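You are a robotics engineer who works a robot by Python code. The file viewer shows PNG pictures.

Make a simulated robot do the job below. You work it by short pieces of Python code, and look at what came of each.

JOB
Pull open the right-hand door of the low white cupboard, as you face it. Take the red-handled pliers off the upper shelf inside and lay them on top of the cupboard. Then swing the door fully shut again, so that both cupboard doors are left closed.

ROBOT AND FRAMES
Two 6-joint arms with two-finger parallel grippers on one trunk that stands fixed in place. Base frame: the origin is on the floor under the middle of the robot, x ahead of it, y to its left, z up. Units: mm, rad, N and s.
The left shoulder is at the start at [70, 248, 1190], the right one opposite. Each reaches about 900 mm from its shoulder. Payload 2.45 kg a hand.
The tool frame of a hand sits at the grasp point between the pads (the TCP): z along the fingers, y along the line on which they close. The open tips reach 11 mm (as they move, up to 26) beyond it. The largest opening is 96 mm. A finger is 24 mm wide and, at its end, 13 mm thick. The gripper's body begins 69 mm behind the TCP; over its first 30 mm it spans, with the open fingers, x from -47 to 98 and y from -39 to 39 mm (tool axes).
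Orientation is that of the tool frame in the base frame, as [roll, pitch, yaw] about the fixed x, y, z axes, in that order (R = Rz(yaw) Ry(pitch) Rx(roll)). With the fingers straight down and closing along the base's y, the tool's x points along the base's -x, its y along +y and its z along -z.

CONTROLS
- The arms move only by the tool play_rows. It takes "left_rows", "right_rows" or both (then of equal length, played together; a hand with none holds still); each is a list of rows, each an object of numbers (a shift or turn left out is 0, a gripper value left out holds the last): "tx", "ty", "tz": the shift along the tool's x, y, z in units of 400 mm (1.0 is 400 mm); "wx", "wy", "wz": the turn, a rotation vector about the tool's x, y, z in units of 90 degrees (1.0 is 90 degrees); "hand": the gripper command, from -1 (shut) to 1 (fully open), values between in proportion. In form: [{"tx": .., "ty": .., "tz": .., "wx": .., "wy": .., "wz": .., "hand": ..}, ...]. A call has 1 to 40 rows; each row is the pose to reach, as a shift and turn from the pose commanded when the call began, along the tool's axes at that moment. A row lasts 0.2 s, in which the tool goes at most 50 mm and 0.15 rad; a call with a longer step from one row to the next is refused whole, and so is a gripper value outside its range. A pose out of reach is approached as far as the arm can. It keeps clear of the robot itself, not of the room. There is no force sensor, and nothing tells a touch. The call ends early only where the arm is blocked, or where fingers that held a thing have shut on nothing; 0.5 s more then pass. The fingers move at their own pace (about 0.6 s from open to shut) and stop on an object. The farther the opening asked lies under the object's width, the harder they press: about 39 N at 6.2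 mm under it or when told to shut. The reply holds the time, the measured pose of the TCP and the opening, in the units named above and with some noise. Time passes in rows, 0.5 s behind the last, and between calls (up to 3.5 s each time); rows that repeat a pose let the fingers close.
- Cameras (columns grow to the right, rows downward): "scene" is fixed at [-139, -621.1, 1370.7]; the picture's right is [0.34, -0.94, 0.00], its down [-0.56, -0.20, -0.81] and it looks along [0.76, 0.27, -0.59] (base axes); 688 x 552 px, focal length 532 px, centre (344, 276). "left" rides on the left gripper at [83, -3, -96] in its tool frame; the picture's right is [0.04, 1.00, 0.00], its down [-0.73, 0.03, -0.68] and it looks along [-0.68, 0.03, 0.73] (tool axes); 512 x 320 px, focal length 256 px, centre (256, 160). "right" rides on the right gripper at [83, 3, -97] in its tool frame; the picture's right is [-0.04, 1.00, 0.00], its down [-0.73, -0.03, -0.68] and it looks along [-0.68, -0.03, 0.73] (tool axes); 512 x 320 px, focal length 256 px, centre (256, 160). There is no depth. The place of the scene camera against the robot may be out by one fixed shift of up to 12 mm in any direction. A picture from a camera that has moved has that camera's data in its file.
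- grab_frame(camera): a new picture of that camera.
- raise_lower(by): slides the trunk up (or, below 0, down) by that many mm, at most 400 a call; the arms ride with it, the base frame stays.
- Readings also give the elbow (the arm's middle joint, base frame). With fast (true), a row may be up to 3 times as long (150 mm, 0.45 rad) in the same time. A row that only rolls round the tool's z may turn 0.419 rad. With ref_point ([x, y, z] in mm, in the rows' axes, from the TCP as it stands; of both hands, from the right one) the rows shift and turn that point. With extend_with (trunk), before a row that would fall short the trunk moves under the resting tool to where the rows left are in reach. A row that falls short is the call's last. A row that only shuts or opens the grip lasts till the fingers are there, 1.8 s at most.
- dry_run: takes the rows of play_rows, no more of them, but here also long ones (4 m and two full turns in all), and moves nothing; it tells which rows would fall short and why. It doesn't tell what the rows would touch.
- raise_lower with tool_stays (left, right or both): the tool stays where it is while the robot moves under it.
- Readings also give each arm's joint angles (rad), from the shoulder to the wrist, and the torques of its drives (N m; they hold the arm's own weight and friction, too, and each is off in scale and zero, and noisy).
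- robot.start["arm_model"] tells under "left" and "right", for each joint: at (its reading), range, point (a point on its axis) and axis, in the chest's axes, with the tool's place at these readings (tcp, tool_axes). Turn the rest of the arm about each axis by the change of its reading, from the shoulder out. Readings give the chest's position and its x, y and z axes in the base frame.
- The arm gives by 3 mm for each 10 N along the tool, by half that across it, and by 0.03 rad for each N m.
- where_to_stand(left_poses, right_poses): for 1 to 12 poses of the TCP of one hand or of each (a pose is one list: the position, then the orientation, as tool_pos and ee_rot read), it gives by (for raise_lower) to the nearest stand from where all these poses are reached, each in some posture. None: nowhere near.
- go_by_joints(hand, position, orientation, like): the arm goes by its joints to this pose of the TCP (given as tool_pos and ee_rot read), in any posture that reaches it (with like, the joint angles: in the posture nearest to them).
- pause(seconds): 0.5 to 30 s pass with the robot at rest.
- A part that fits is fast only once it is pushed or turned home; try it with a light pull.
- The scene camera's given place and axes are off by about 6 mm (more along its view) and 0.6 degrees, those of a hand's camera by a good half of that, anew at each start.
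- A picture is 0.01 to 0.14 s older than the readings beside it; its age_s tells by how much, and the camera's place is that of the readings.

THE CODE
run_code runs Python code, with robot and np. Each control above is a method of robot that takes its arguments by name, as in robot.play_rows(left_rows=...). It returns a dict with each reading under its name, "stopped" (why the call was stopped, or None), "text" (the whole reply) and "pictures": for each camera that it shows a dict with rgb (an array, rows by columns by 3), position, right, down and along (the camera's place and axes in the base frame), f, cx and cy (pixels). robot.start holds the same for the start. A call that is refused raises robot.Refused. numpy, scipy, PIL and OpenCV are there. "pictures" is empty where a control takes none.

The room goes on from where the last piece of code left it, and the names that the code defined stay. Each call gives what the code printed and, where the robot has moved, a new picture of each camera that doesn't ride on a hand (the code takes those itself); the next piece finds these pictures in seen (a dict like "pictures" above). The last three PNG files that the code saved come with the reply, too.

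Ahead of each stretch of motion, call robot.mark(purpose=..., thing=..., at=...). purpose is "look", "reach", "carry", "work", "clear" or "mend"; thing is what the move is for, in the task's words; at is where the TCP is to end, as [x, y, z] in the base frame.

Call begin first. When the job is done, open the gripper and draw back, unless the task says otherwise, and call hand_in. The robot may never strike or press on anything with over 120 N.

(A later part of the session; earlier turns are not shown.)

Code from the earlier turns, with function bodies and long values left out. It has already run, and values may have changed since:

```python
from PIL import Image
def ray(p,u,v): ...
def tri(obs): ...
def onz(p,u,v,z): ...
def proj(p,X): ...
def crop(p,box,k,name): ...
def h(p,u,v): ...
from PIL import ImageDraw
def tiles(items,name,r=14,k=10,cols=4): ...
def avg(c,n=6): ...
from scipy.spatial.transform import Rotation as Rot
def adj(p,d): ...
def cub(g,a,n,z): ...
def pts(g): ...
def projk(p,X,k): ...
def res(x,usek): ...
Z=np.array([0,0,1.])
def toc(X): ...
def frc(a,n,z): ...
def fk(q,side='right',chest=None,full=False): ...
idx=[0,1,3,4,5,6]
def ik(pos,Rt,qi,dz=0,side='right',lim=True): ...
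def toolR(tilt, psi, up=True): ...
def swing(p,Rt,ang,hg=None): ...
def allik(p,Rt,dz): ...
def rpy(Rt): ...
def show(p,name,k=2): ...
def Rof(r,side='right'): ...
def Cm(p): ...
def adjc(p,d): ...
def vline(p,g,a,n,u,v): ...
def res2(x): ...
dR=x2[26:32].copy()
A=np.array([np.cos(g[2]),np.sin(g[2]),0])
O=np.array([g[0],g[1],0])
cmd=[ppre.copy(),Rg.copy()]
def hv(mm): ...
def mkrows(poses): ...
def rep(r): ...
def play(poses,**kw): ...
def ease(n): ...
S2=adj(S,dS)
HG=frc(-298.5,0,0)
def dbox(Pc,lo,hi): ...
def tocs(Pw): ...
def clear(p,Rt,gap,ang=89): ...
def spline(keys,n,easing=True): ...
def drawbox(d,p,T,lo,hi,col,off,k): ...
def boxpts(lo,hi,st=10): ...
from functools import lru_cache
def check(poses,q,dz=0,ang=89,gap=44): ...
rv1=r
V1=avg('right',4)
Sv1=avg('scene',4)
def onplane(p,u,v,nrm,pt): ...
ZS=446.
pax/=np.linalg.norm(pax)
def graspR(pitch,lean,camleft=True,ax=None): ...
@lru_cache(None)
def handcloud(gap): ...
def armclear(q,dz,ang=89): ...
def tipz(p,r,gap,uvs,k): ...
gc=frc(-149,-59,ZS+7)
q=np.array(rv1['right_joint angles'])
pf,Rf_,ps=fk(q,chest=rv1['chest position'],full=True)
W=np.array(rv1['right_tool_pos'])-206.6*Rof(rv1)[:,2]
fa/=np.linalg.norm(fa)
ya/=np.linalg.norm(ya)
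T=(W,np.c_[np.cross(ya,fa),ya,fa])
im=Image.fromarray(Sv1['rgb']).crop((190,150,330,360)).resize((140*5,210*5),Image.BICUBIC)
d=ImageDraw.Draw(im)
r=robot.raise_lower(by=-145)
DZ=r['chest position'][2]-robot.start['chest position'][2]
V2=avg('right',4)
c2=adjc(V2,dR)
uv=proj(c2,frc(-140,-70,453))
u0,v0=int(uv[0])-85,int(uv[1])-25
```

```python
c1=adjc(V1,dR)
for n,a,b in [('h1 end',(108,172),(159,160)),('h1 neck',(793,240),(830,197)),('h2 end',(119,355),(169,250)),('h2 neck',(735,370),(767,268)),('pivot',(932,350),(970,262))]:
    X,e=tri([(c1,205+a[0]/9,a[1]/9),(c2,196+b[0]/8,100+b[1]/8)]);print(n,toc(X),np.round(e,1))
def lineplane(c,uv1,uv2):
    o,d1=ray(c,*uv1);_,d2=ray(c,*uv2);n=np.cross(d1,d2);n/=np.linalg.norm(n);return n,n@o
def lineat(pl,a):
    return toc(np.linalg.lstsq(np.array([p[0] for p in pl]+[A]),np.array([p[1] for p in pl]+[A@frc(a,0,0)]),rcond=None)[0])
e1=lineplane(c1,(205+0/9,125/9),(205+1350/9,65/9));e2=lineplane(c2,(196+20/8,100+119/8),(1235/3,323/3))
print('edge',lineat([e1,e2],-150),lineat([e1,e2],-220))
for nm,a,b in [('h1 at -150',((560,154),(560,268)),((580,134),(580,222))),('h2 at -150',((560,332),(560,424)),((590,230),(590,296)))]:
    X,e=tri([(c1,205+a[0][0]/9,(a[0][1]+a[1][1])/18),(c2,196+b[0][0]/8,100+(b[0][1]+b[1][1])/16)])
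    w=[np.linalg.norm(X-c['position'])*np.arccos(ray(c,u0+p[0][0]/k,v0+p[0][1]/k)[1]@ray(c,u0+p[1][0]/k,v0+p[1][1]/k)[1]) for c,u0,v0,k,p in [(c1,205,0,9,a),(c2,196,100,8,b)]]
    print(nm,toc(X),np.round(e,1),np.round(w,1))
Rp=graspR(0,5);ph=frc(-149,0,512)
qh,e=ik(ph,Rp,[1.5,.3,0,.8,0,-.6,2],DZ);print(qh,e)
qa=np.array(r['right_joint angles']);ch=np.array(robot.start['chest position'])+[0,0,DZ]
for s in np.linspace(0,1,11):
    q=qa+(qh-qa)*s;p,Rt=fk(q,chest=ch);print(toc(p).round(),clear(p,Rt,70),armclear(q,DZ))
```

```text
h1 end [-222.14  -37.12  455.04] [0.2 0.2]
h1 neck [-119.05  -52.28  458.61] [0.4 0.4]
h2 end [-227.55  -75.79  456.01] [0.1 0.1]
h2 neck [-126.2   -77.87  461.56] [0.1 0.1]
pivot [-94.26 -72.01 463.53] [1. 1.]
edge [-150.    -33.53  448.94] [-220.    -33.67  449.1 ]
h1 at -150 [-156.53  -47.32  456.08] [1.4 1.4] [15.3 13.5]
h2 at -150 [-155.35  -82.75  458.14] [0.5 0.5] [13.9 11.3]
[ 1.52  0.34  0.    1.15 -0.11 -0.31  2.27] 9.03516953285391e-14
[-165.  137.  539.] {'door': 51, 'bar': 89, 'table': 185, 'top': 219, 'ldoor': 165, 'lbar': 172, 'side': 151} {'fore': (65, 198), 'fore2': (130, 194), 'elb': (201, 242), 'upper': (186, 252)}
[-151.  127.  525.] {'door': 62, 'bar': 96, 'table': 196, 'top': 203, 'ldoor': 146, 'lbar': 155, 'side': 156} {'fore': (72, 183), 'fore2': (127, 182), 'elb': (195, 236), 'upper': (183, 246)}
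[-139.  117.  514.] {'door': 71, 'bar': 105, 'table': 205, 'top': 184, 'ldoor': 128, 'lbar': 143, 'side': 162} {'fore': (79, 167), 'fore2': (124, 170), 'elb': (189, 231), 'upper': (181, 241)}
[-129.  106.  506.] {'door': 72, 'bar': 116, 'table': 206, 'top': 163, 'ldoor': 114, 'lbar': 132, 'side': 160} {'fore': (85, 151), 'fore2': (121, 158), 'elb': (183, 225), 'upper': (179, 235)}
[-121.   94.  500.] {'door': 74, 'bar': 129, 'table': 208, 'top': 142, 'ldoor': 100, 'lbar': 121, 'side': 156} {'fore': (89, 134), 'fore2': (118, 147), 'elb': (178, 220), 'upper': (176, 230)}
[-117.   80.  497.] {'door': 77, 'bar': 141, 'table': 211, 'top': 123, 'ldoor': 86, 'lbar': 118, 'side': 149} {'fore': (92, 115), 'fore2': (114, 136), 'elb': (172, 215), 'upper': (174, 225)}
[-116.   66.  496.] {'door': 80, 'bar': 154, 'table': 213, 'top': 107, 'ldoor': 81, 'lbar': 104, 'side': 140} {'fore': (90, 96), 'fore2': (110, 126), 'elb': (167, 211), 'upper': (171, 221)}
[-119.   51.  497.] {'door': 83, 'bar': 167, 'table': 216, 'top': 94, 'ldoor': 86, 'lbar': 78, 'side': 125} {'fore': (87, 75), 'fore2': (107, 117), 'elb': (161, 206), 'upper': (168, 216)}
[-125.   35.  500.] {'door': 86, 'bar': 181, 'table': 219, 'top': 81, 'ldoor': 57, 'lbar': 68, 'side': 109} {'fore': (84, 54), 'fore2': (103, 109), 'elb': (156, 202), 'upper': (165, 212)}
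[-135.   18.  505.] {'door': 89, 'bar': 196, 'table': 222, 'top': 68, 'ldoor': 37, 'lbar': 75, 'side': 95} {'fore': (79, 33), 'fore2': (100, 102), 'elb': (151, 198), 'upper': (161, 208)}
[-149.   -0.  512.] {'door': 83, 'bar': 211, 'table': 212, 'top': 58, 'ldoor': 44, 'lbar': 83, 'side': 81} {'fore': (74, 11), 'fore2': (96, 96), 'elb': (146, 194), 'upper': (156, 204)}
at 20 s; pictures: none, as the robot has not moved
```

```python
ph=frc(-149,8,510)
qh,e=ik(ph,Rp,qh,DZ);print(qh,e,armclear(qh,DZ))
r=robot.go_by_joints(hand='right',position=ph.tolist(),orientation=rpy(Rp),like=qh.tolist());cmd[:]=[ph.copy(),Rp.copy()];rep(r);rv3=r
V3=avg('right',5);Image.fromarray(V3['rgb']).resize((1536,960),Image.LANCZOS).save('r.png')
```

```text
[ 1.52  0.33  0.    1.18 -0.12 -0.28  2.3 ] 2.5416555293344495e-15 {'fore': (75, 18), 'fore2': (97, 98), 'elb': (149, 196), 'upper': (159, 206)}
stopped None t 22.4 tcp [ 561.7 -432.6  509.8] cup [-148.32    7.42  509.8 ] err(tool) [0.76 0.45 0.24] rot err mrad [ 4.67  0.14 -1.59] gap 70.0
 q [1.534, 0.335, 0.0, 1.201, -0.134, -0.265, 2.306] tau [23.37, 1.36, -1.27, -4.48, -0.18, 0.3, 0.3] chest [4.7, -0.5, 1045.0]
at 22 s; pictures: scene, r.png
```

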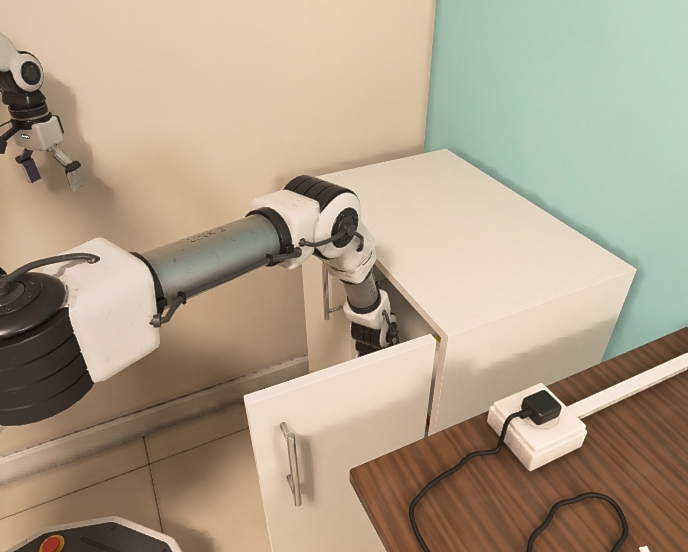

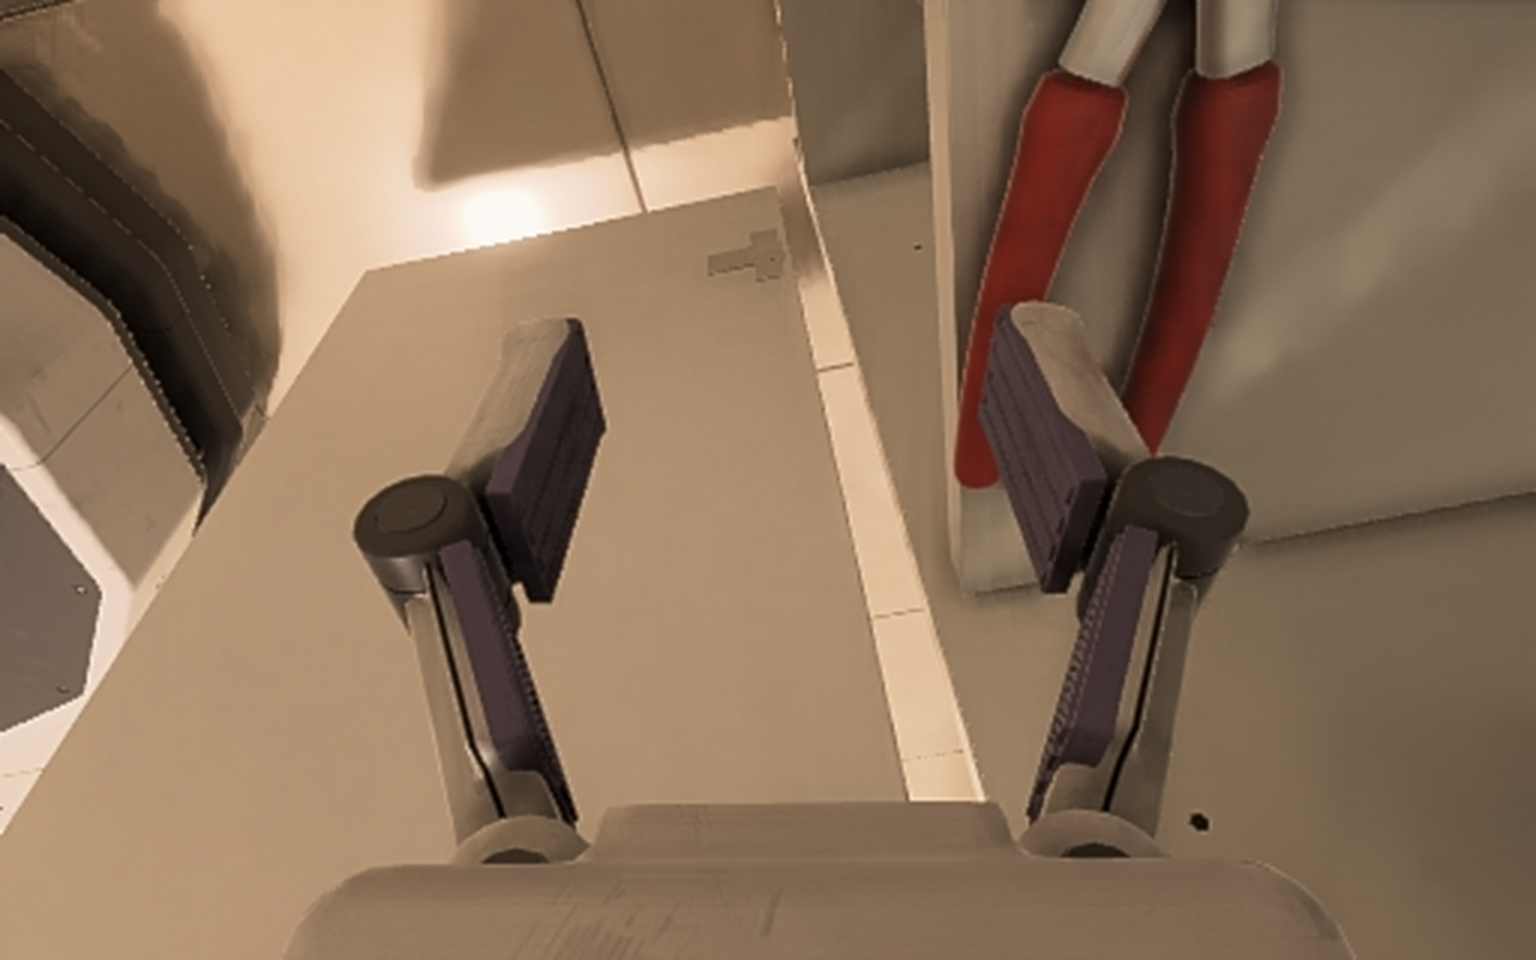

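```python
c3=adjc(V3,dR)
e3=lineplane(c3,(944/3,0),(962/3,594/3));e3b=lineplane(c3,(924/3,0),(951/3,548/3))
for pl in ([e1,e2,e3],[e2,e3],[e1,e3]):print('edge',lineat(pl,-120),lineat(pl,-240))
e2b=lineplane(c2,(510/3,309/3),(1227/3,286/3));print('lower edge',lineat([e2b,e3b],-150))
print('wall line',[toc(onplane(c3,u/3,v/3,A,frc(-281.5,0,0))) for u,v in [(963,594),(1260,543),(1530,494)]])
X,e=tri([(c1,205+108/9,172/9),(c2,196+159/8,100+160/8),(c3,976/3,484/3)]);print('h1 end',toc(X),e)
for z in (454.5,):
    for nm,l in [('h1 out',[(1042,76),(1025,115),(1004,200),(980,290),(962,390),(954,470)]),('h1 in',[(1128,95),(1118,135),(1083,205),(1049,295),(998,478)]),('h2 in',[(1186,75),(1175,115),(1168,210),(1152,295),(1124,395)]),('h2 out',[(1280,68),(1279,108),(1252,195),(1220,300),(1185,395),(1160,450)])]:
        print(nm,[toc(onz(c3,u/3,v/3,z))[:2].round(1).tolist() for u,v in l])
```

```text
edge [-120.    -33.85  448.64] [-240.    -33.4   449.33]
edge [-120.    -33.88  448.7 ] [-240.    -33.38  449.29]
edge [-120.    -33.94  448.43] [-240.    -33.33  449.5 ]
lower edge [-150.    -33.92  432.39]
wall line [array([-281.5 ,  -33.99,  447.61]), array([-281.5 , -129.9 ,  448.98]), array([-281.5 , -212.82,  449.17])]
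h1 end [-222.16  -36.45  455.67] [0.10109460146896691, 0.5317695605363181, 0.5007371679493992]
h1 out [[-121.3, -50.2], [-127.6, -47.2], [-143.7, -43.5], [-163.5, -38.4], [-190.5, -33.8], [-217.1, -31.1]]
h1 in [[-128.3, -66.7], [-135.5, -65.7], [-148.6, -60.0], [-168.5, -54.0], [-223.4, -43.0]]
h2 in [[-127.0, -77.3], [-134.1, -76.4], [-153.9, -78.2], [-174.3, -77.8], [-202.6, -74.8]]
h2 out [[-129.7, -95.2], [-137.3, -96.9], [-154.6, -95.7], [-179.5, -94.1], [-206.6, -90.7], [-224.7, -87.1]]
at 22 s; pictures: none, as the robot has not moved
```

```python
ZS=449.
pax=frc(-126,-71.7,0)-frc(-221,-58.2,0);pax/=np.linalg.norm(pax)
qn=np.array(r['right_joint angles'])
off=np.array(r['right_tool_pos'])-fk(qn,chest=ch)[0];print('fk offset',off)
def check2(poses,q,dz,ang=89,gap=70):
    pp,RR=cmd
    for p,Rt,gp in poses:
        gap=gap if gp is None else gp
        q,e=ik(p,Rt,q,dz)
        tips=tocs(p+np.array([[0,s*(gap/2+k),26-16*((max(gap,20)-20)/76)**2] for s in(-1,1) for k in (0,)])@Rt.T)
        print(toc(p).round(),'%3.0f %.2f'%(np.linalg.norm(p-pp),Rot.from_matrix(RR.T@Rt).magnitude()),q[idx],round(e,3),{k:v for k,v in clear(p,Rt,gap,ang).items() if v<60},{k:v for k,v in armclear(q,dz,ang).items() if min(v)<45},tips[:,1:].round(1).tolist());pp,RR=p,Rt
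    return q
for lean,nc,zt in [(3,-66,451.6),(5,-57,449.5)]:
    Rq=graspR(0,lean);pq=frc(-149,nc,zt)-Rq[:,2]*23.5
    m=pq+frc(0,14,22)-O
    poses=[((1-s)**2*ph+2*s*(1-s)*m+s*s*pq,(Rot.from_matrix(Rp)*Rot.from_rotvec(s*Rot.from_matrix(Rp.T@Rq).as_rotvec())).as_matrix(),70 if lean==3 else 88) for s in ease(7)]
    check2(poses,qn,DZ);print(robot.dry_run(right_rows=mkrows(poses))['text'])
```

```text
fk offset [ 4.06 -1.34 -1.98]
[-149.    2.  509.]   7 0.00 [ 1.51  0.34  1.14 -0.09 -0.3   2.26] 0.0 {'ldoor': 45} {'fore': (74, 13)} [[34.5, 486.6], [-34.5, 492.5]]
[-149.  -14.  505.]  16 0.01 [ 1.47  0.34  1.04 -0.03 -0.37  2.2 ] 0.0 {'ldoor': 43} {'fore': (72, 3)} [[19.4, 482.7], [-49.6, 488.3]]
[-149.  -31.  498.]  19 0.01 [ 1.41  0.35  0.91  0.03 -0.45  2.14] 0.0 {'ldoor': 43} {'fore': (68, -6)} [[1.8, 476.8], [-67.2, 482.0]]
[-149.  -47.  491.]  17 0.01 [ 1.34  0.35  0.75  0.08 -0.55  2.1 ] 0.0 {'ldoor': 47} {'fore': (62, -11)} [[-13.5, 469.6], [-82.6, 474.3]]
[-149.  -57.  483.]  13 0.01 [ 1.26  0.35  0.59  0.12 -0.64  2.08] 0.0 {'ldoor': 52} {'fore': (55, -9)} [[-24.0, 462.3], [-93.2, 466.5]]
[-149.  -63.  477.]   8 0.01 [ 1.19  0.35  0.45  0.14 -0.73  2.07] 0.0 {'ldoor': 56} {'fore': (49, -3), 'fore2': (39, 51), 'elb': (34, 145), 'upper': (44, 155)} [[-29.5, 456.5], [-98.7, 460.3]]
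[-149.  -65.  475.]   3 0.00 [ 1.15  0.34  0.37  0.16 -0.77  2.07] 0.0 {'ldoor': 57} {'fore': (46, 0), 'fore2': (34, 52), 'elb': (22, 144), 'upper': (32, 154)} [[-31.2, 454.2], [-100.4, 457.9]]
every row is in reach
[-149.    3.  508.]   6 0.00 [ 1.51  0.33  1.15 -0.1  -0.3   2.27] 0.0 {'ldoor': 45} {'fore': (74, 15)} [[44.9, 491.3], [-41.8, 499.0]]
[-149.  -10.  504.]  14 0.00 [ 1.48  0.34  1.07 -0.05 -0.35  2.22] 0.0 {'ldoor': 43} {'fore': (72, 7)} [[32.2, 486.8], [-54.5, 494.4]]
[-149.  -25.  497.]  17 0.00 [ 1.43  0.34  0.96 -0.   -0.41  2.17] 0.0 {'ldoor': 43} {'fore': (69, 0)} [[17.1, 480.1], [-69.6, 487.7]]
[-149.  -39.  489.]  16 0.00 [ 1.37  0.34  0.83  0.04 -0.48  2.13] 0.0 {'ldoor': 43} {'fore': (65, -3)} [[3.7, 472.2], [-83.0, 479.9]]
[-149.  -48.  481.]  12 0.00 [ 1.31  0.34  0.72  0.07 -0.54  2.11] 0.0 {'ldoor': 46} {'fore': (60, -2)} [[-5.8, 464.4], [-92.6, 472.1]]
[-149.  -53.  475.]   8 0.00 [ 1.26  0.34  0.63  0.09 -0.58  2.1 ] 0.0 {'ldoor': 48} {'fore': (56, 1)} [[-11.1, 458.4], [-97.8, 466.0]]
[-149.  -55.  473.]   3 0.00 [ 1.25  0.34  0.59  0.1  -0.6   2.1 ] 0.0 {'ldoor': 49} {'fore': (55, 2)} [[-12.7, 455.9], [-99.5, 463.6]]
every row is in reach
at 22 s; pictures: scene
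```

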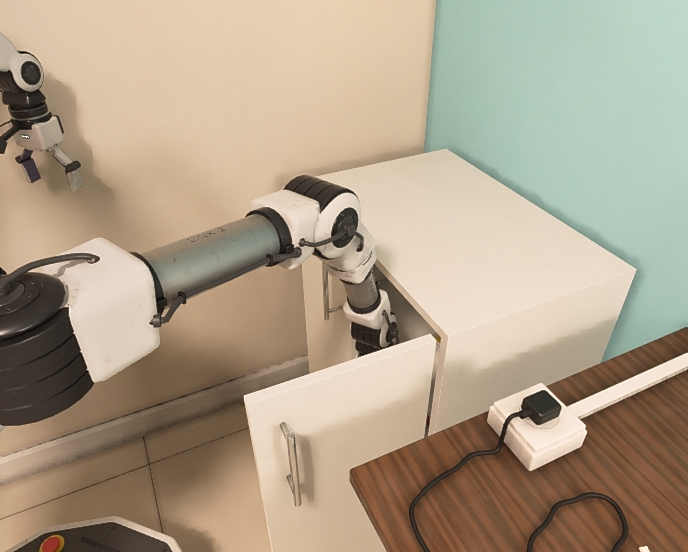

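```python
Rq=graspR(0,3);pq=frc(-149,-66.3,451.2)-Rq[:,2]*24
m=frc(-149,-12,479)
def slerp(Ra,Rb,s):return Ra@Rot.from_rotvec(s*Rot.from_matrix(Ra.T@Rb).as_rotvec()).as_matrix()
poses=[((1-s)**2*ph+2*s*(1-s)*m+s*s*pq,Rot.from_rotvec(-pax*np.radians(2.5)*4*s*(1-s)).as_matrix()@slerp(Rp,Rq,s),86) for s in ease(8)]
check2(poses,qn,DZ);print(robot.dry_run(right_rows=mkrows(poses))['text'])
Sh=avg('scene',4);crop(Sh,(310,240,450,370),7,'a.png')
```

```text
[-149.    6.  507.]   3 0.01 [ 1.51  0.33  1.16 -0.13 -0.28  2.3 ] 0.0 {'ldoor': 45} {'fore': (75, 19)} [[47.3, 489.5], [-37.4, 497.5]]
[-149.    1.  501.]   8 0.01 [ 1.49  0.33  1.13 -0.12 -0.28  2.3 ] 0.0 {'ldoor': 45} {'fore': (74, 19)} [[41.8, 482.6], [-42.8, 491.6]]
[-149.   -8.  493.]  12 0.01 [ 1.45  0.33  1.06 -0.09 -0.31  2.27] 0.0 {'ldoor': 43} {'fore': (72, 17)} [[32.7, 474.4], [-51.8, 484.1]]
[-149.  -20.  486.]  14 0.00 [ 1.41  0.33  0.96 -0.04 -0.36  2.21] 0.0 {'ldoor': 43} {'fore': (69, 12)} [[20.4, 467.1], [-64.1, 476.8]]
[-149.  -35.  480.]  16 0.01 [ 1.35  0.33  0.83  0.03 -0.45  2.15] 0.0 {'ldoor': 43} {'fore': (64, 6)} [[6.1, 462.1], [-78.5, 470.8]]
[-149.  -49.  477.]  15 0.02 [ 1.28  0.34  0.67  0.09 -0.56  2.1 ] 0.0 {'ldoor': 47} {'fore': (58, 0)} [[-8.0, 459.7], [-92.8, 466.6]]
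[-149.  -61.  476.]  11 0.02 [ 1.2   0.34  0.49  0.14 -0.69  2.08] 0.0 {'ldoor': 54} {'fore': (50, -1), 'fore2': (41, 52), 'elb': (39, 145)} [[-18.9, 459.0], [-103.9, 464.3]]
[-149.  -65.  475.]   5 0.01 [ 1.15  0.34  0.37  0.16 -0.77  2.07] 0.0 {'ldoor': 57} {'fore': (46, 0), 'fore2': (33, 52), 'elb': (21, 144), 'upper': (31, 154)} [[-23.3, 459.0], [-108.3, 463.5]]
every row is in reach
at 22 s; pictures: scene, a.png
```

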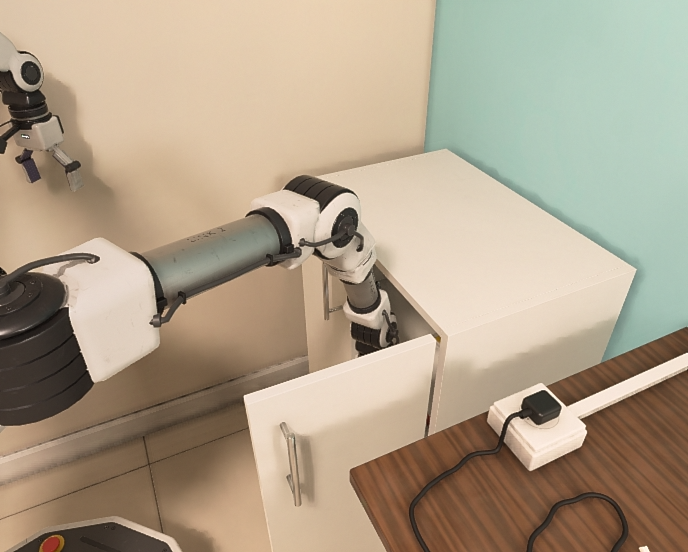

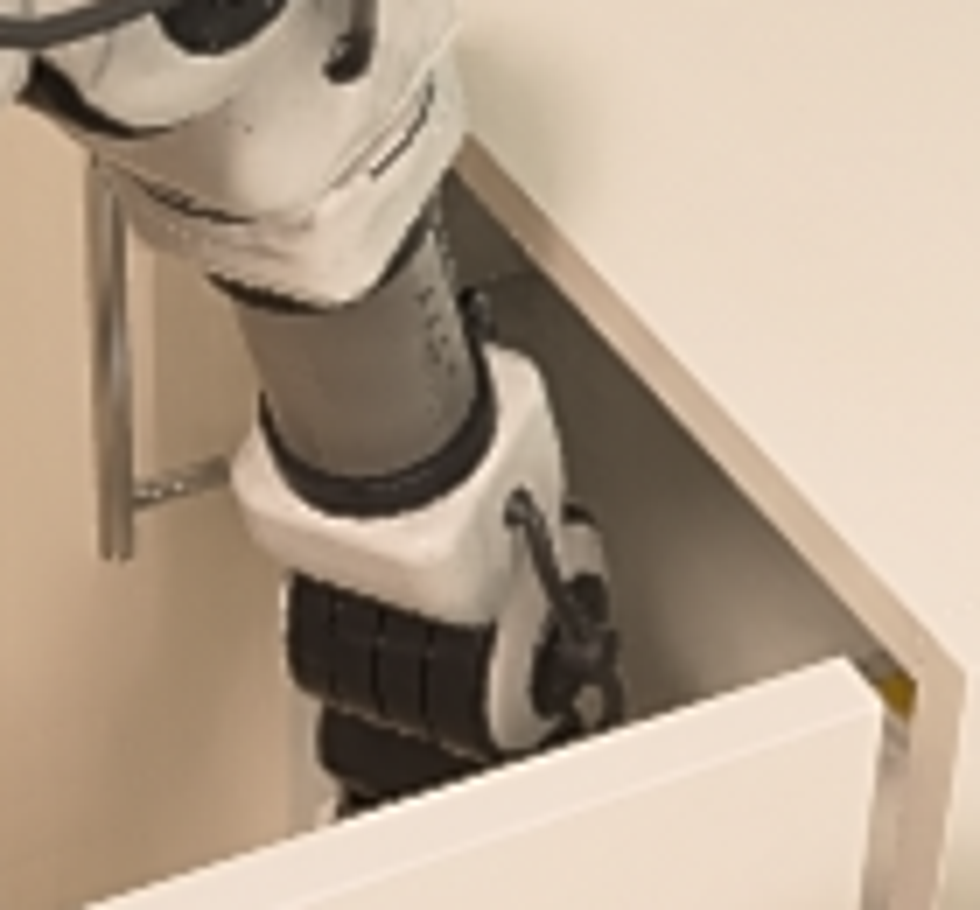

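```python
Rq=graspR(0,3.5);pq=frc(-149,-65.7,451.2)-Rq[:,2]*24
m=frc(-149,-12,481)
poses=[((1-s)**2*ph+2*s*(1-s)*m+s*s*pq,Rot.from_rotvec(-pax*np.radians(2.5)*4*s*(1-s)).as_matrix()@slerp(Rp,Rq,s),86) for s in ease(9)]
r=play(poses);rv4=r
V4=avg('right',4);Image.fromarray(V4['rgb']).resize((1536,960),Image.LANCZOS).save('r.png')
Sh=avg('scene',3);crop(Sh,(310,240,450,370),7,'a.png')
print(armclear(np.array(r['right_joint angles']),DZ))
```

```text
stopped None t 25.4 tcp [ 611.6 -483.4  474.7] cup [-148.93  -63.78  474.7 ] err(tool) [-0.2  -0.47  0.43] rot err mrad [4.49 0.95 0.95] gap 85.8
 q [1.222, 0.346, 0.0, 0.515, 0.136, -0.679, 2.072] tau [24.43, 5.31, -0.96, -6.39, -0.21, 0.26, 0.26] chest [4.5, -1.5, 1044.7]
{'fore': (51, -5), 'fore2': (43, 51), 'elb': (45, 146), 'upper': (55, 156)}
at 25 s; pictures: scene, r.png, a.png
```

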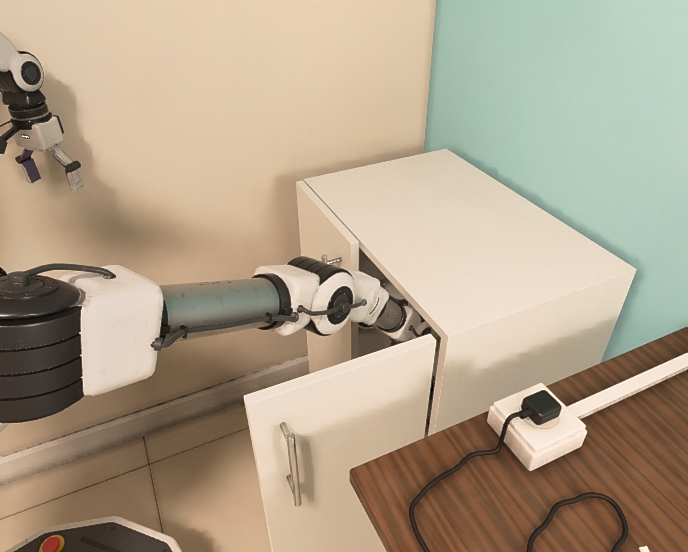

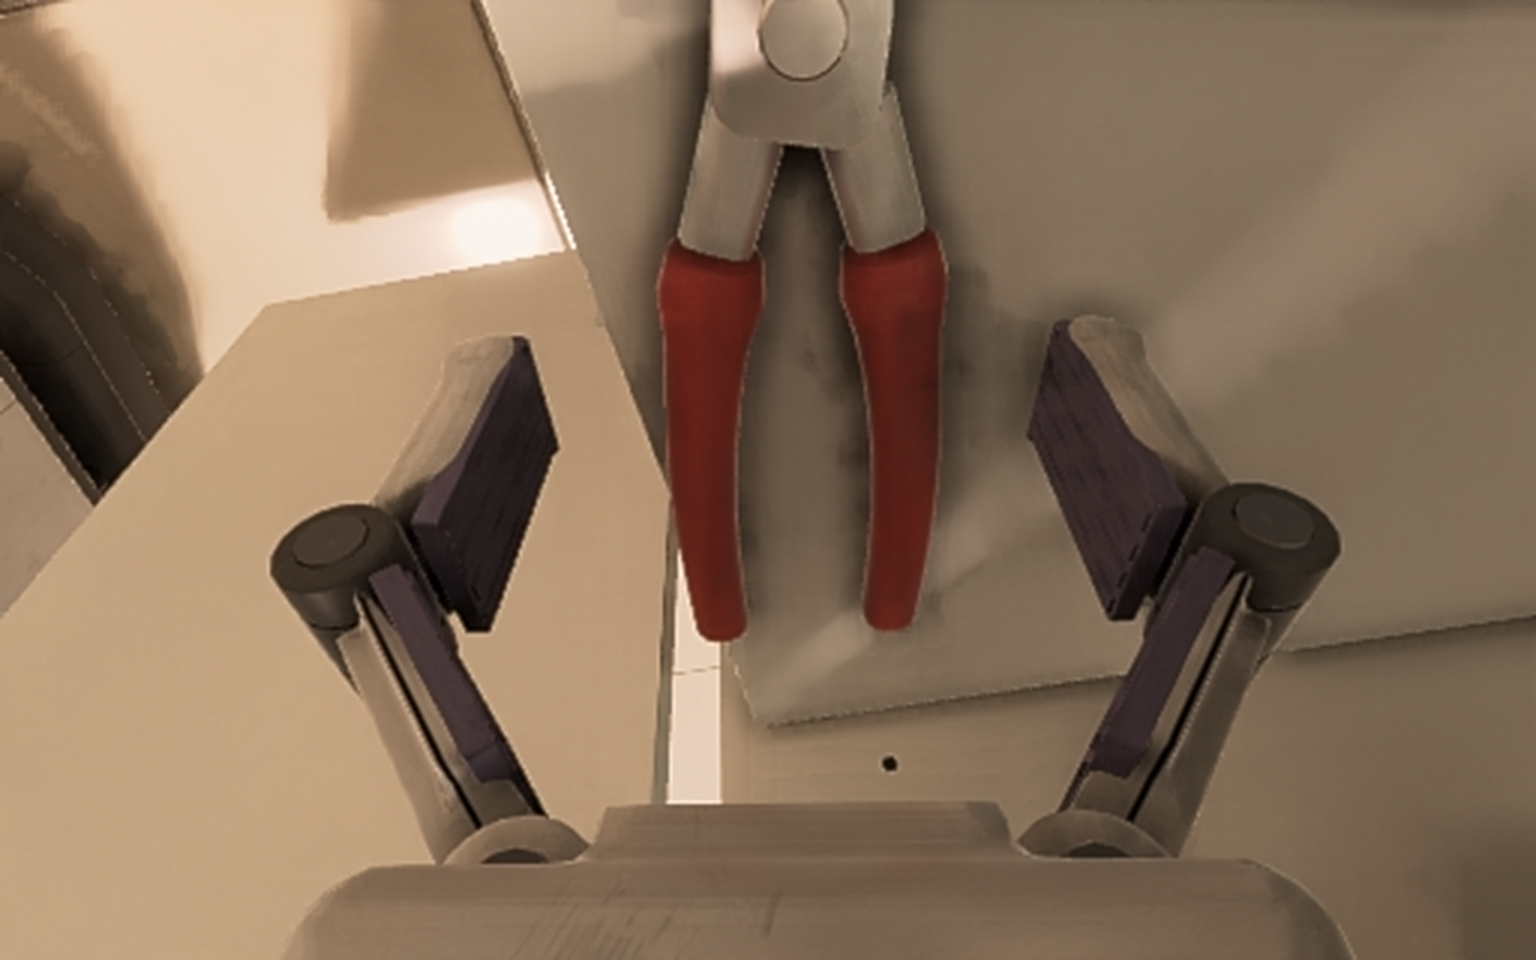

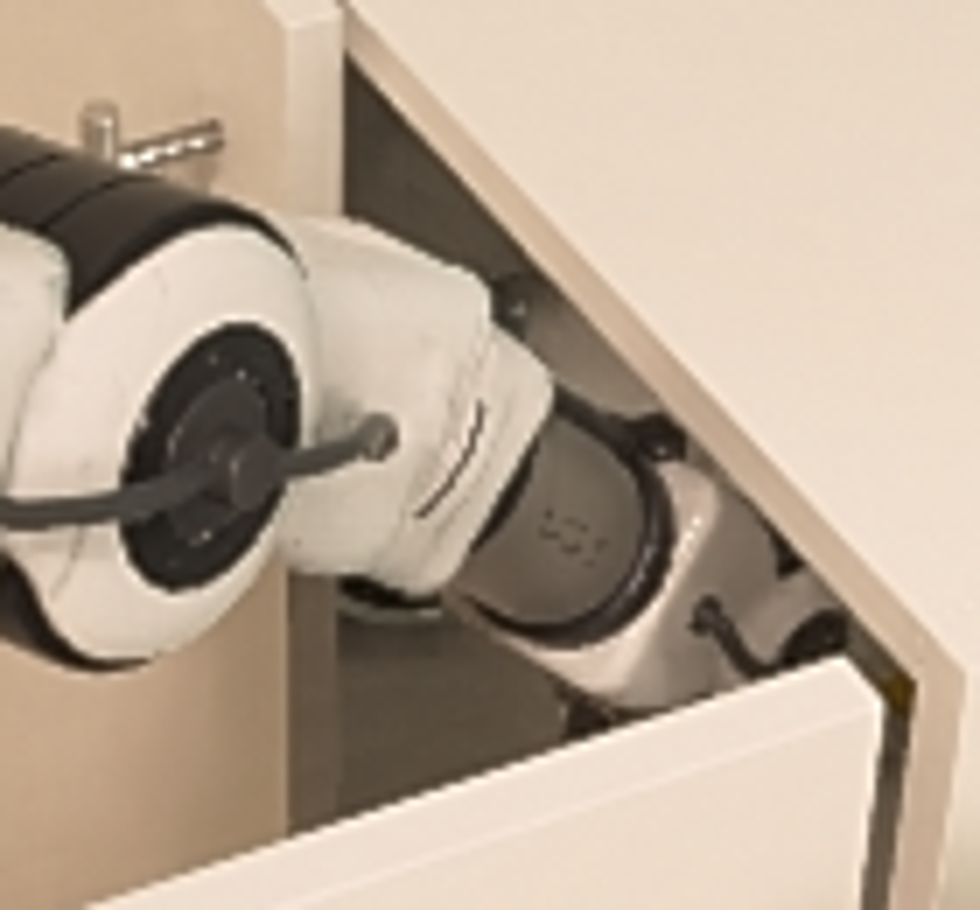

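```python
c4=adjc(V4,dR)
X,e=tri([(c3,976/3,484/3),(c4,722/3,636/3)]);print('h1 end',toc(X),e)
print('edge',lineat([e3,lineplane(c4,(485/3,0),(760/3,722/3))],-150))
r=play([(pq,Rq,0)]);rv5=r
V5=avg('right',4);Image.fromarray(V5['rgb']).resize((1536,960),Image.LANCZOS).save('r.png')
```

```text
h1 end [-223.13  -36.91  456.87] [1.1098563241180028, 1.1098563241180788]
edge [-150.    -34.51  445.71]
stopped None t 26.5 tcp [ 611.8 -484.   477.4] cup [-149.21  -64.35  477.4 ] err(tool) [-0.4   0.29 -2.23] rot err mrad [ 0.49 -2.05  0.77] gap 52.3
 q [1.225, 0.347, 0.0, 0.518, 0.129, -0.679, 2.077] tau [23.32, 2.73, -0.9, -6.03, 0.15, 0.04, 0.26] chest [4.2, -1.5, 1044.7]
at 27 s; pictures: scene, r.png
```

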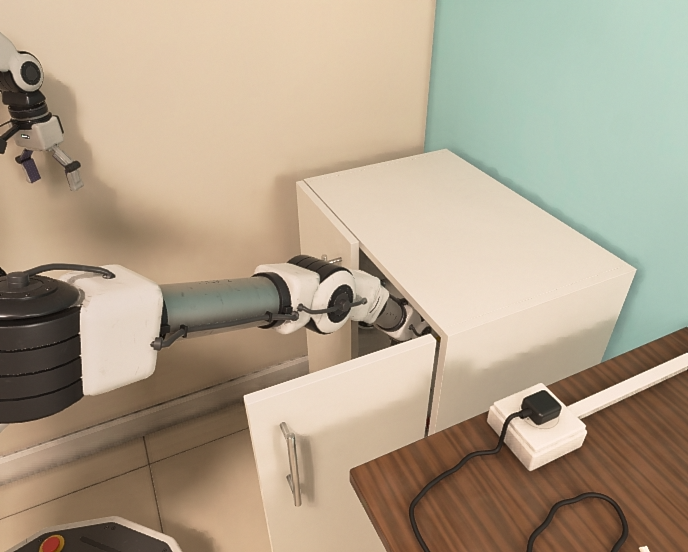

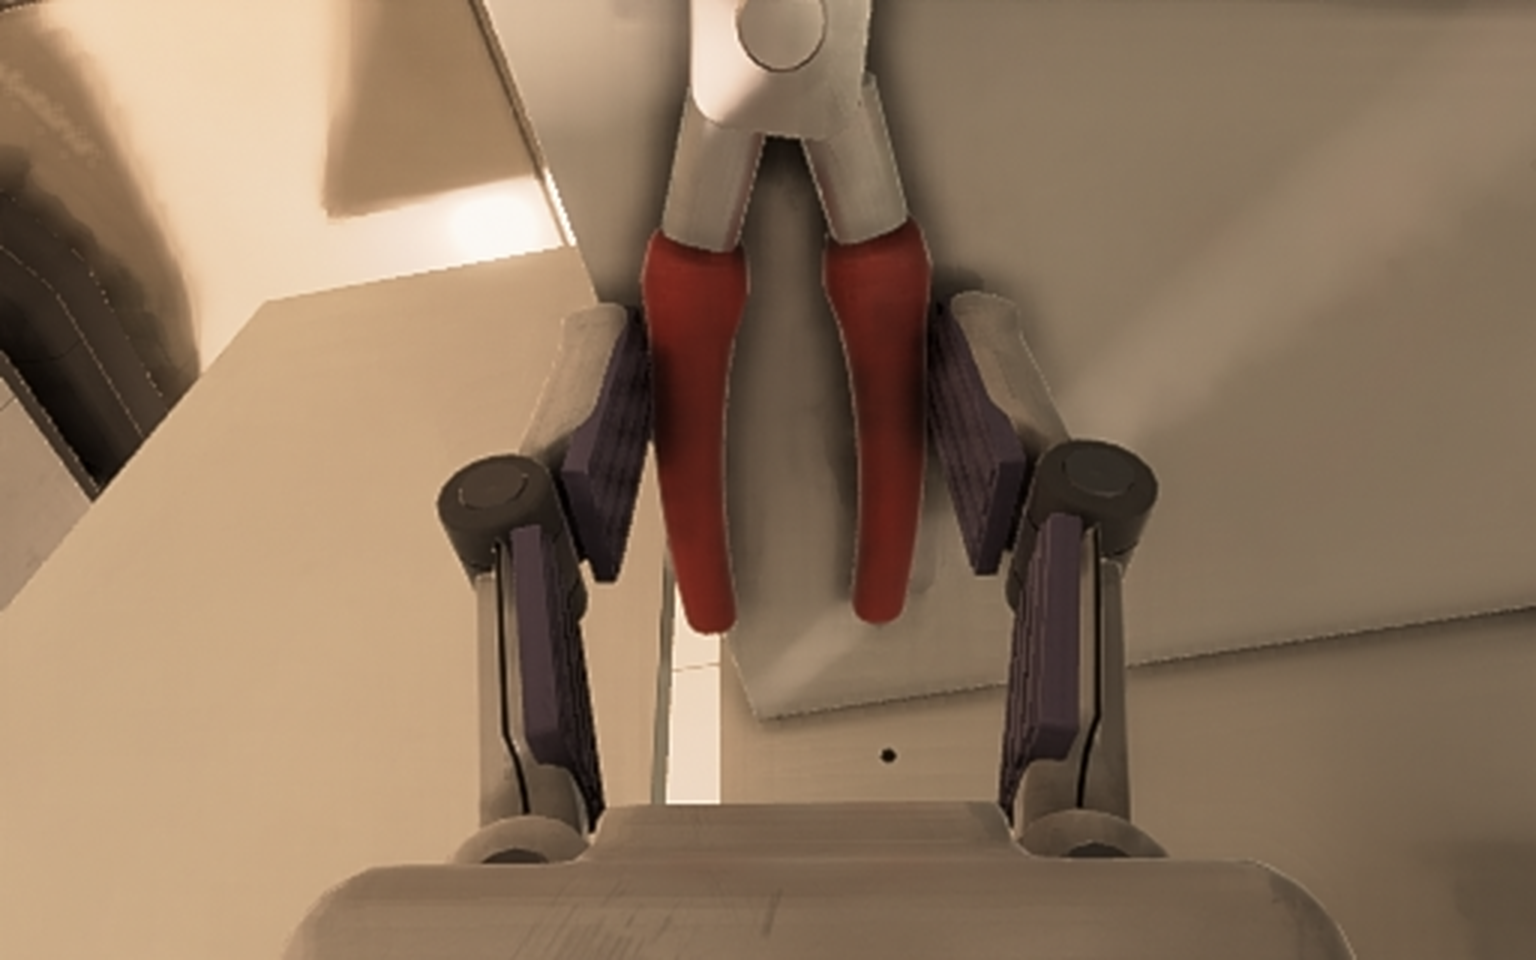

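```python
pplace=frc(-130,-150,799+28.4)
robot.mark(purpose='carry',thing='red-handled pliers',at=pplace.round(1).tolist())
poses=[(frc(-149,n,z),graspR(0,l),None) for n,z,l in [(-63,479,3.9),(-59,482,5),(-53,484,6.2),(-48,485,7)]]
check2(poses,np.array(r['right_joint angles']),DZ,gap=52)
r=play(poses);rv6=r
V6=avg('right',3);Image.fromarray(V6['rgb']).resize((1536,960),Image.LANCZOS).save('r.png')
```

```text
[-149.  -63.  479.]   4 0.01 [ 1.22  0.35  0.5   0.13 -0.68  2.08] 0.0 {'ldoor': 55} {'fore': (51, -5), 'fore2': (43, 51), 'elb': (43, 146)} [[-38.9, 454.1], [-90.2, 457.7]]
[-149.  -59.  482.]   5 0.02 [ 1.27  0.34  0.62  0.09 -0.6   2.1 ] 0.0 {'ldoor': 51} {'fore': (56, -6)} [[-35.4, 456.7], [-86.6, 461.2]]
[-149.  -53.  484.]   6 0.02 [ 1.32  0.34  0.72  0.05 -0.52  2.13] 0.0 {'ldoor': 47} {'fore': (61, -4)} [[-29.9, 458.2], [-81.1, 463.8]]
[-149.  -48.  485.]   5 0.01 [ 1.34  0.34  0.79  0.01 -0.47  2.16] 0.0 {'ldoor': 44} {'fore': (64, -1)} [[-25.2, 458.8], [-76.3, 465.2]]
stopped None t 28.5 tcp [ 600.3 -471.6  485.4] cup [-148.58  -47.45  485.4 ] err(tool) [ 0.34 -0.55 -0.47] rot err mrad [ 4.58 -4.2   1.4 ] gap 52.3
 q [1.365, 0.34, 0.0, 0.829, -0.005, -0.447, 2.173] tau [25.9, 2.91, -1.13, -5.82, -0.25, 0.39, 0.28] chest [4.8, -1.7, 1044.7]
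at 29 s; pictures: scene, r.png
```

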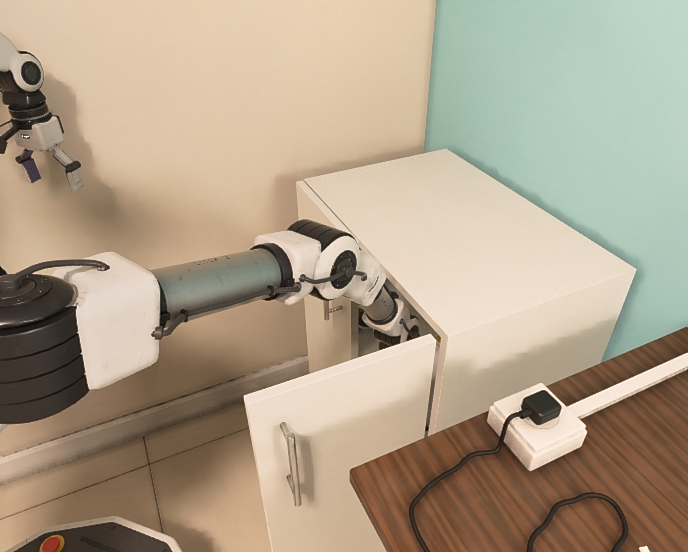

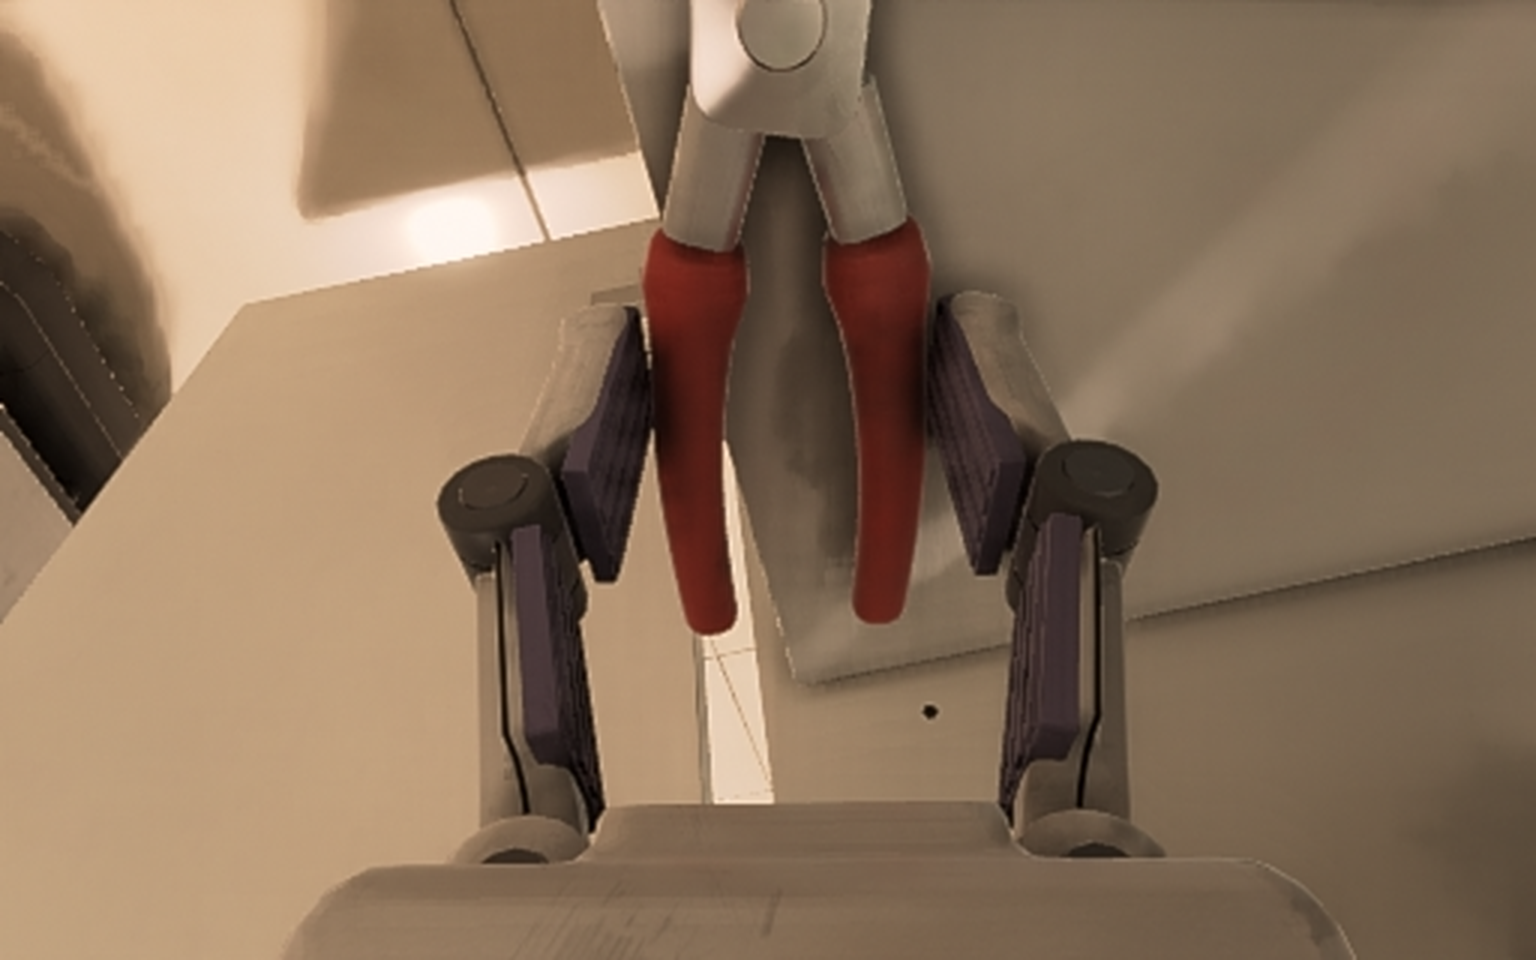

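```python
K=spline([[-149,-48,485,7,0],[-149,-5,498,5,0],[-149,45,550,1,0],[-149,68,660,1,0],[-148,68,780,2,0],[-146,45,858,3,0],[-142,-30,885,3.5,0],[-137,-105,872,3.5,0],[-135,-135,843,3.5,0]],26)
poses=[(frc(*k[:3]),graspR(0,k[3]),None) for k in K]
check2(poses,np.array(r['right_joint angles']),DZ,gap=52);print(robot.dry_run(right_rows=mkrows(poses))['text'])
```

```text
[-149.  -41.  487.]   7 0.00 [ 1.37  0.34  0.84  0.   -0.44  2.17] 0.0 {'ldoor': 43} {'fore': (65, 1)} [[-18.1, 460.5], [-69.2, 466.6]]
[-149.  -25.  490.]  16 0.01 [ 1.41  0.34  0.95 -0.02 -0.39  2.19] 0.0 {'ldoor': 43} {'fore': (69, 6)} [[-2.1, 464.6], [-53.3, 470.1]]
[-149.   -2.  499.]  25 0.02 [ 1.48  0.33  1.09 -0.05 -0.32  2.22] 0.0 {'ldoor': 44} {'fore': (72, 14)} [[21.4, 474.1], [-29.9, 478.5]]
[-149.   19.  515.]  27 0.03 [ 1.55  0.34  1.22 -0.09 -0.28  2.24] 0.0 {'top': 56, 'ldoor': 47} {'fore': (75, 20)} [[43.6, 490.6], [-7.8, 493.6]]
[-149.   37.  536.]  27 0.03 [ 1.62  0.34  1.34 -0.13 -0.26  2.28] 0.0 {'top': 40, 'ldoor': 50} {'fore': (77, 24)} [[61.7, 512.1], [10.3, 513.7]]
[-149.   50.  560.]  27 0.02 [ 1.7   0.35  1.44 -0.21 -0.25  2.35] 0.0 {'top': 30, 'ldoor': 53} {'fore': (80, 28)} [[75.2, 536.4], [23.7, 537.0]]
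[-149.   58.  585.]  27 0.01 [ 1.78  0.36  1.53 -0.31 -0.24  2.45] 0.0 {'top': 34, 'ldoor': 57} {'fore': (83, 33)} [[84.0, 562.0], [32.5, 562.2]]
[-149.   64.  612.]  27 0.00 [ 1.85  0.37  1.6  -0.44 -0.25  2.56] 0.0 {'top': 39, 'ldoor': 59} {'fore': (87, 41)} [[89.2, 588.3], [37.7, 588.6]]
[-149.   67.  638.]  27 0.01 [ 1.93  0.39  1.66 -0.55 -0.27  2.67] 0.0 {'top': 43} {} [[92.0, 614.8], [40.6, 615.5]]
[-149.   68.  665.]  27 0.01 [ 2.    0.4   1.72 -0.63 -0.29  2.74] 0.0 {'top': 45} {} [[93.6, 641.3], [42.1, 642.3]]
[-149.   69.  691.]  26 0.00 [ 2.07  0.41  1.76 -0.68 -0.33  2.79] 0.0 {'top': 46} {} [[94.6, 667.4], [43.1, 668.6]]
[-149.   70.  717.]  26 0.00 [ 2.14  0.42  1.79 -0.71 -0.37  2.81] 0.0 {'top': 45} {} [[95.1, 693.5], [43.6, 694.9]]
[-148.   70.  744.]  27 0.00 [ 2.21  0.43  1.82 -0.71 -0.41  2.81] 0.0 {'top': 36} {} [[94.8, 719.9], [43.3, 721.4]]
[-148.   69.  771.]  27 0.00 [ 2.28  0.43  1.83 -0.7  -0.46  2.8 ] 0.0 {'top': 35} {} [[93.5, 747.1], [42.1, 748.8]]
[-148.   66.  799.]  28 0.00 [ 2.34  0.44  1.84 -0.69 -0.52  2.78] 0.0 {'top': 36} {} [[91.1, 775.2], [39.6, 777.2]]
[-147.   61.  827.]  28 0.01 [ 2.4   0.44  1.83 -0.66 -0.58  2.75] 0.0 {'top': 39} {} [[85.7, 802.6], [34.3, 804.9]]
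[-146.   51.  851.]  26 0.01 [ 2.44  0.45  1.8  -0.63 -0.65  2.71] 0.0 {'top': 41} {} [[75.2, 826.3], [23.8, 828.9]]
[-145.   33.  868.]  25 0.00 [ 2.45  0.45  1.73 -0.6  -0.71  2.66] 0.0 {'top': 49} {} [[57.4, 843.4], [5.9, 846.3]]
[-144.    9.  879.]  27 0.00 [ 2.43  0.46  1.63 -0.56 -0.77  2.59] 0.0 {'top': 58} {} [[32.9, 853.9], [-18.5, 856.9]]
[-143.  -19.  884.]  29 0.00 [ 2.39  0.47  1.52 -0.51 -0.83  2.51] 0.0 {} {} [[4.9, 859.3], [-46.5, 862.4]]
[-141.  -48.  886.]  29 0.00 [ 2.33  0.47  1.38 -0.46 -0.89  2.43] 0.0 {} {} [[-23.8, 861.1], [-75.2, 864.2]]
[-139.  -75.  883.]  27 0.00 [ 2.26  0.47  1.24 -0.4  -0.95  2.35] 0.0 {'top': 59} {} [[-51.1, 858.7], [-102.5, 861.9]]
[-137. -100.  875.]  26 0.00 [ 2.18  0.46  1.1  -0.35 -1.    2.29] 0.0 {'top': 50} {} [[-75.6, 850.3], [-127.0, 853.5]]
[-136. -119.  860.]  24 0.00 [ 2.09  0.46  0.98 -0.3  -1.03  2.23] 0.0 {'top': 36} {} [[-94.9, 835.7], [-146.2, 838.8]]
[-135. -130.  849.]  16 0.00 [ 2.03  0.46  0.9  -0.26 -1.06  2.2 ] 0.0 {'top': 24} {} [[-105.9, 823.8], [-157.3, 827.0]]
[-135. -135.  843.]   7 0.00 [ 2.    0.46  0.86 -0.25 -1.07  2.19] 0.0 {'top': 18} {} [[-110.7, 818.3], [-162.1, 821.5]]
every row is in reach
at 29 s; pictures: scene
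```

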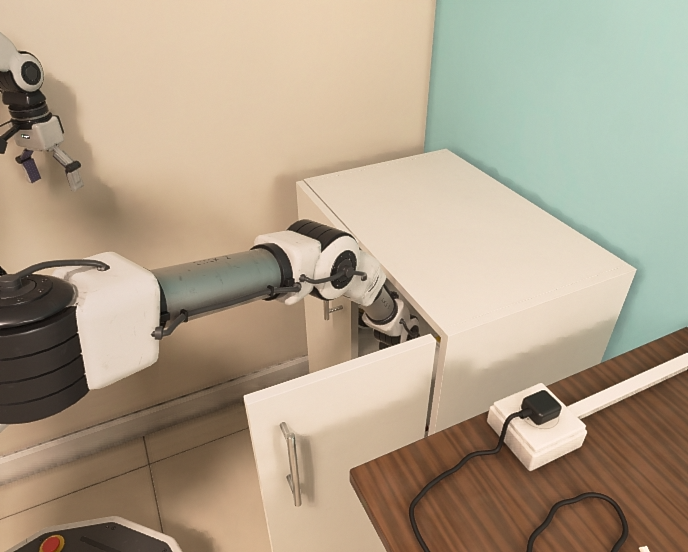

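```python
K=spline([[-149,-48,485,7,0],[-149,-5,498,5,0],[-149,45,550,1,0],[-149,68,660,1,0],[-148,68,780,2,0],[-146,45,858,3,0],[-142,-30,885,3.5,0],[-137,-105,872,3.5,0],[-135,-137,834,3.5,0]],26)
poses=[(frc(*k[:3]),graspR(0,k[3]),None) for k in K]+[(frc(-135,-138,z),graspR(0,3.5),None) for z in (830.5,828.5)]
robot.mark(purpose='carry',thing='red-handled pliers',at=poses[-1][0].round(1).tolist())
r=play(poses);rv7=r
V7=avg('right',3);Image.fromarray(V7['rgb']).resize((1536,960),Image.LANCZOS).save('r.png')
Sp=avg('scene',3);crop(Sp,(390,220,510,320),8,'a.png')
```

```text
stopped None t 34.6 tcp [ 674.3 -527.7  828. ] cup [-135.89 -139.44  828.  ] err(tool) [-0.68  1.51  0.59] rot err mrad [-1.51 -1.74 -4.22] gap 52.3
 q [1.993, 0.461, 0.0, 0.873, -0.25, -1.037, 2.187] tau [26.69, -3.03, -1.01, -8.6, -0.14, 0.32, 0.29] chest [4.8, -1.9, 1044.7]
at 35 s; pictures: scene, r.png, a.png
```

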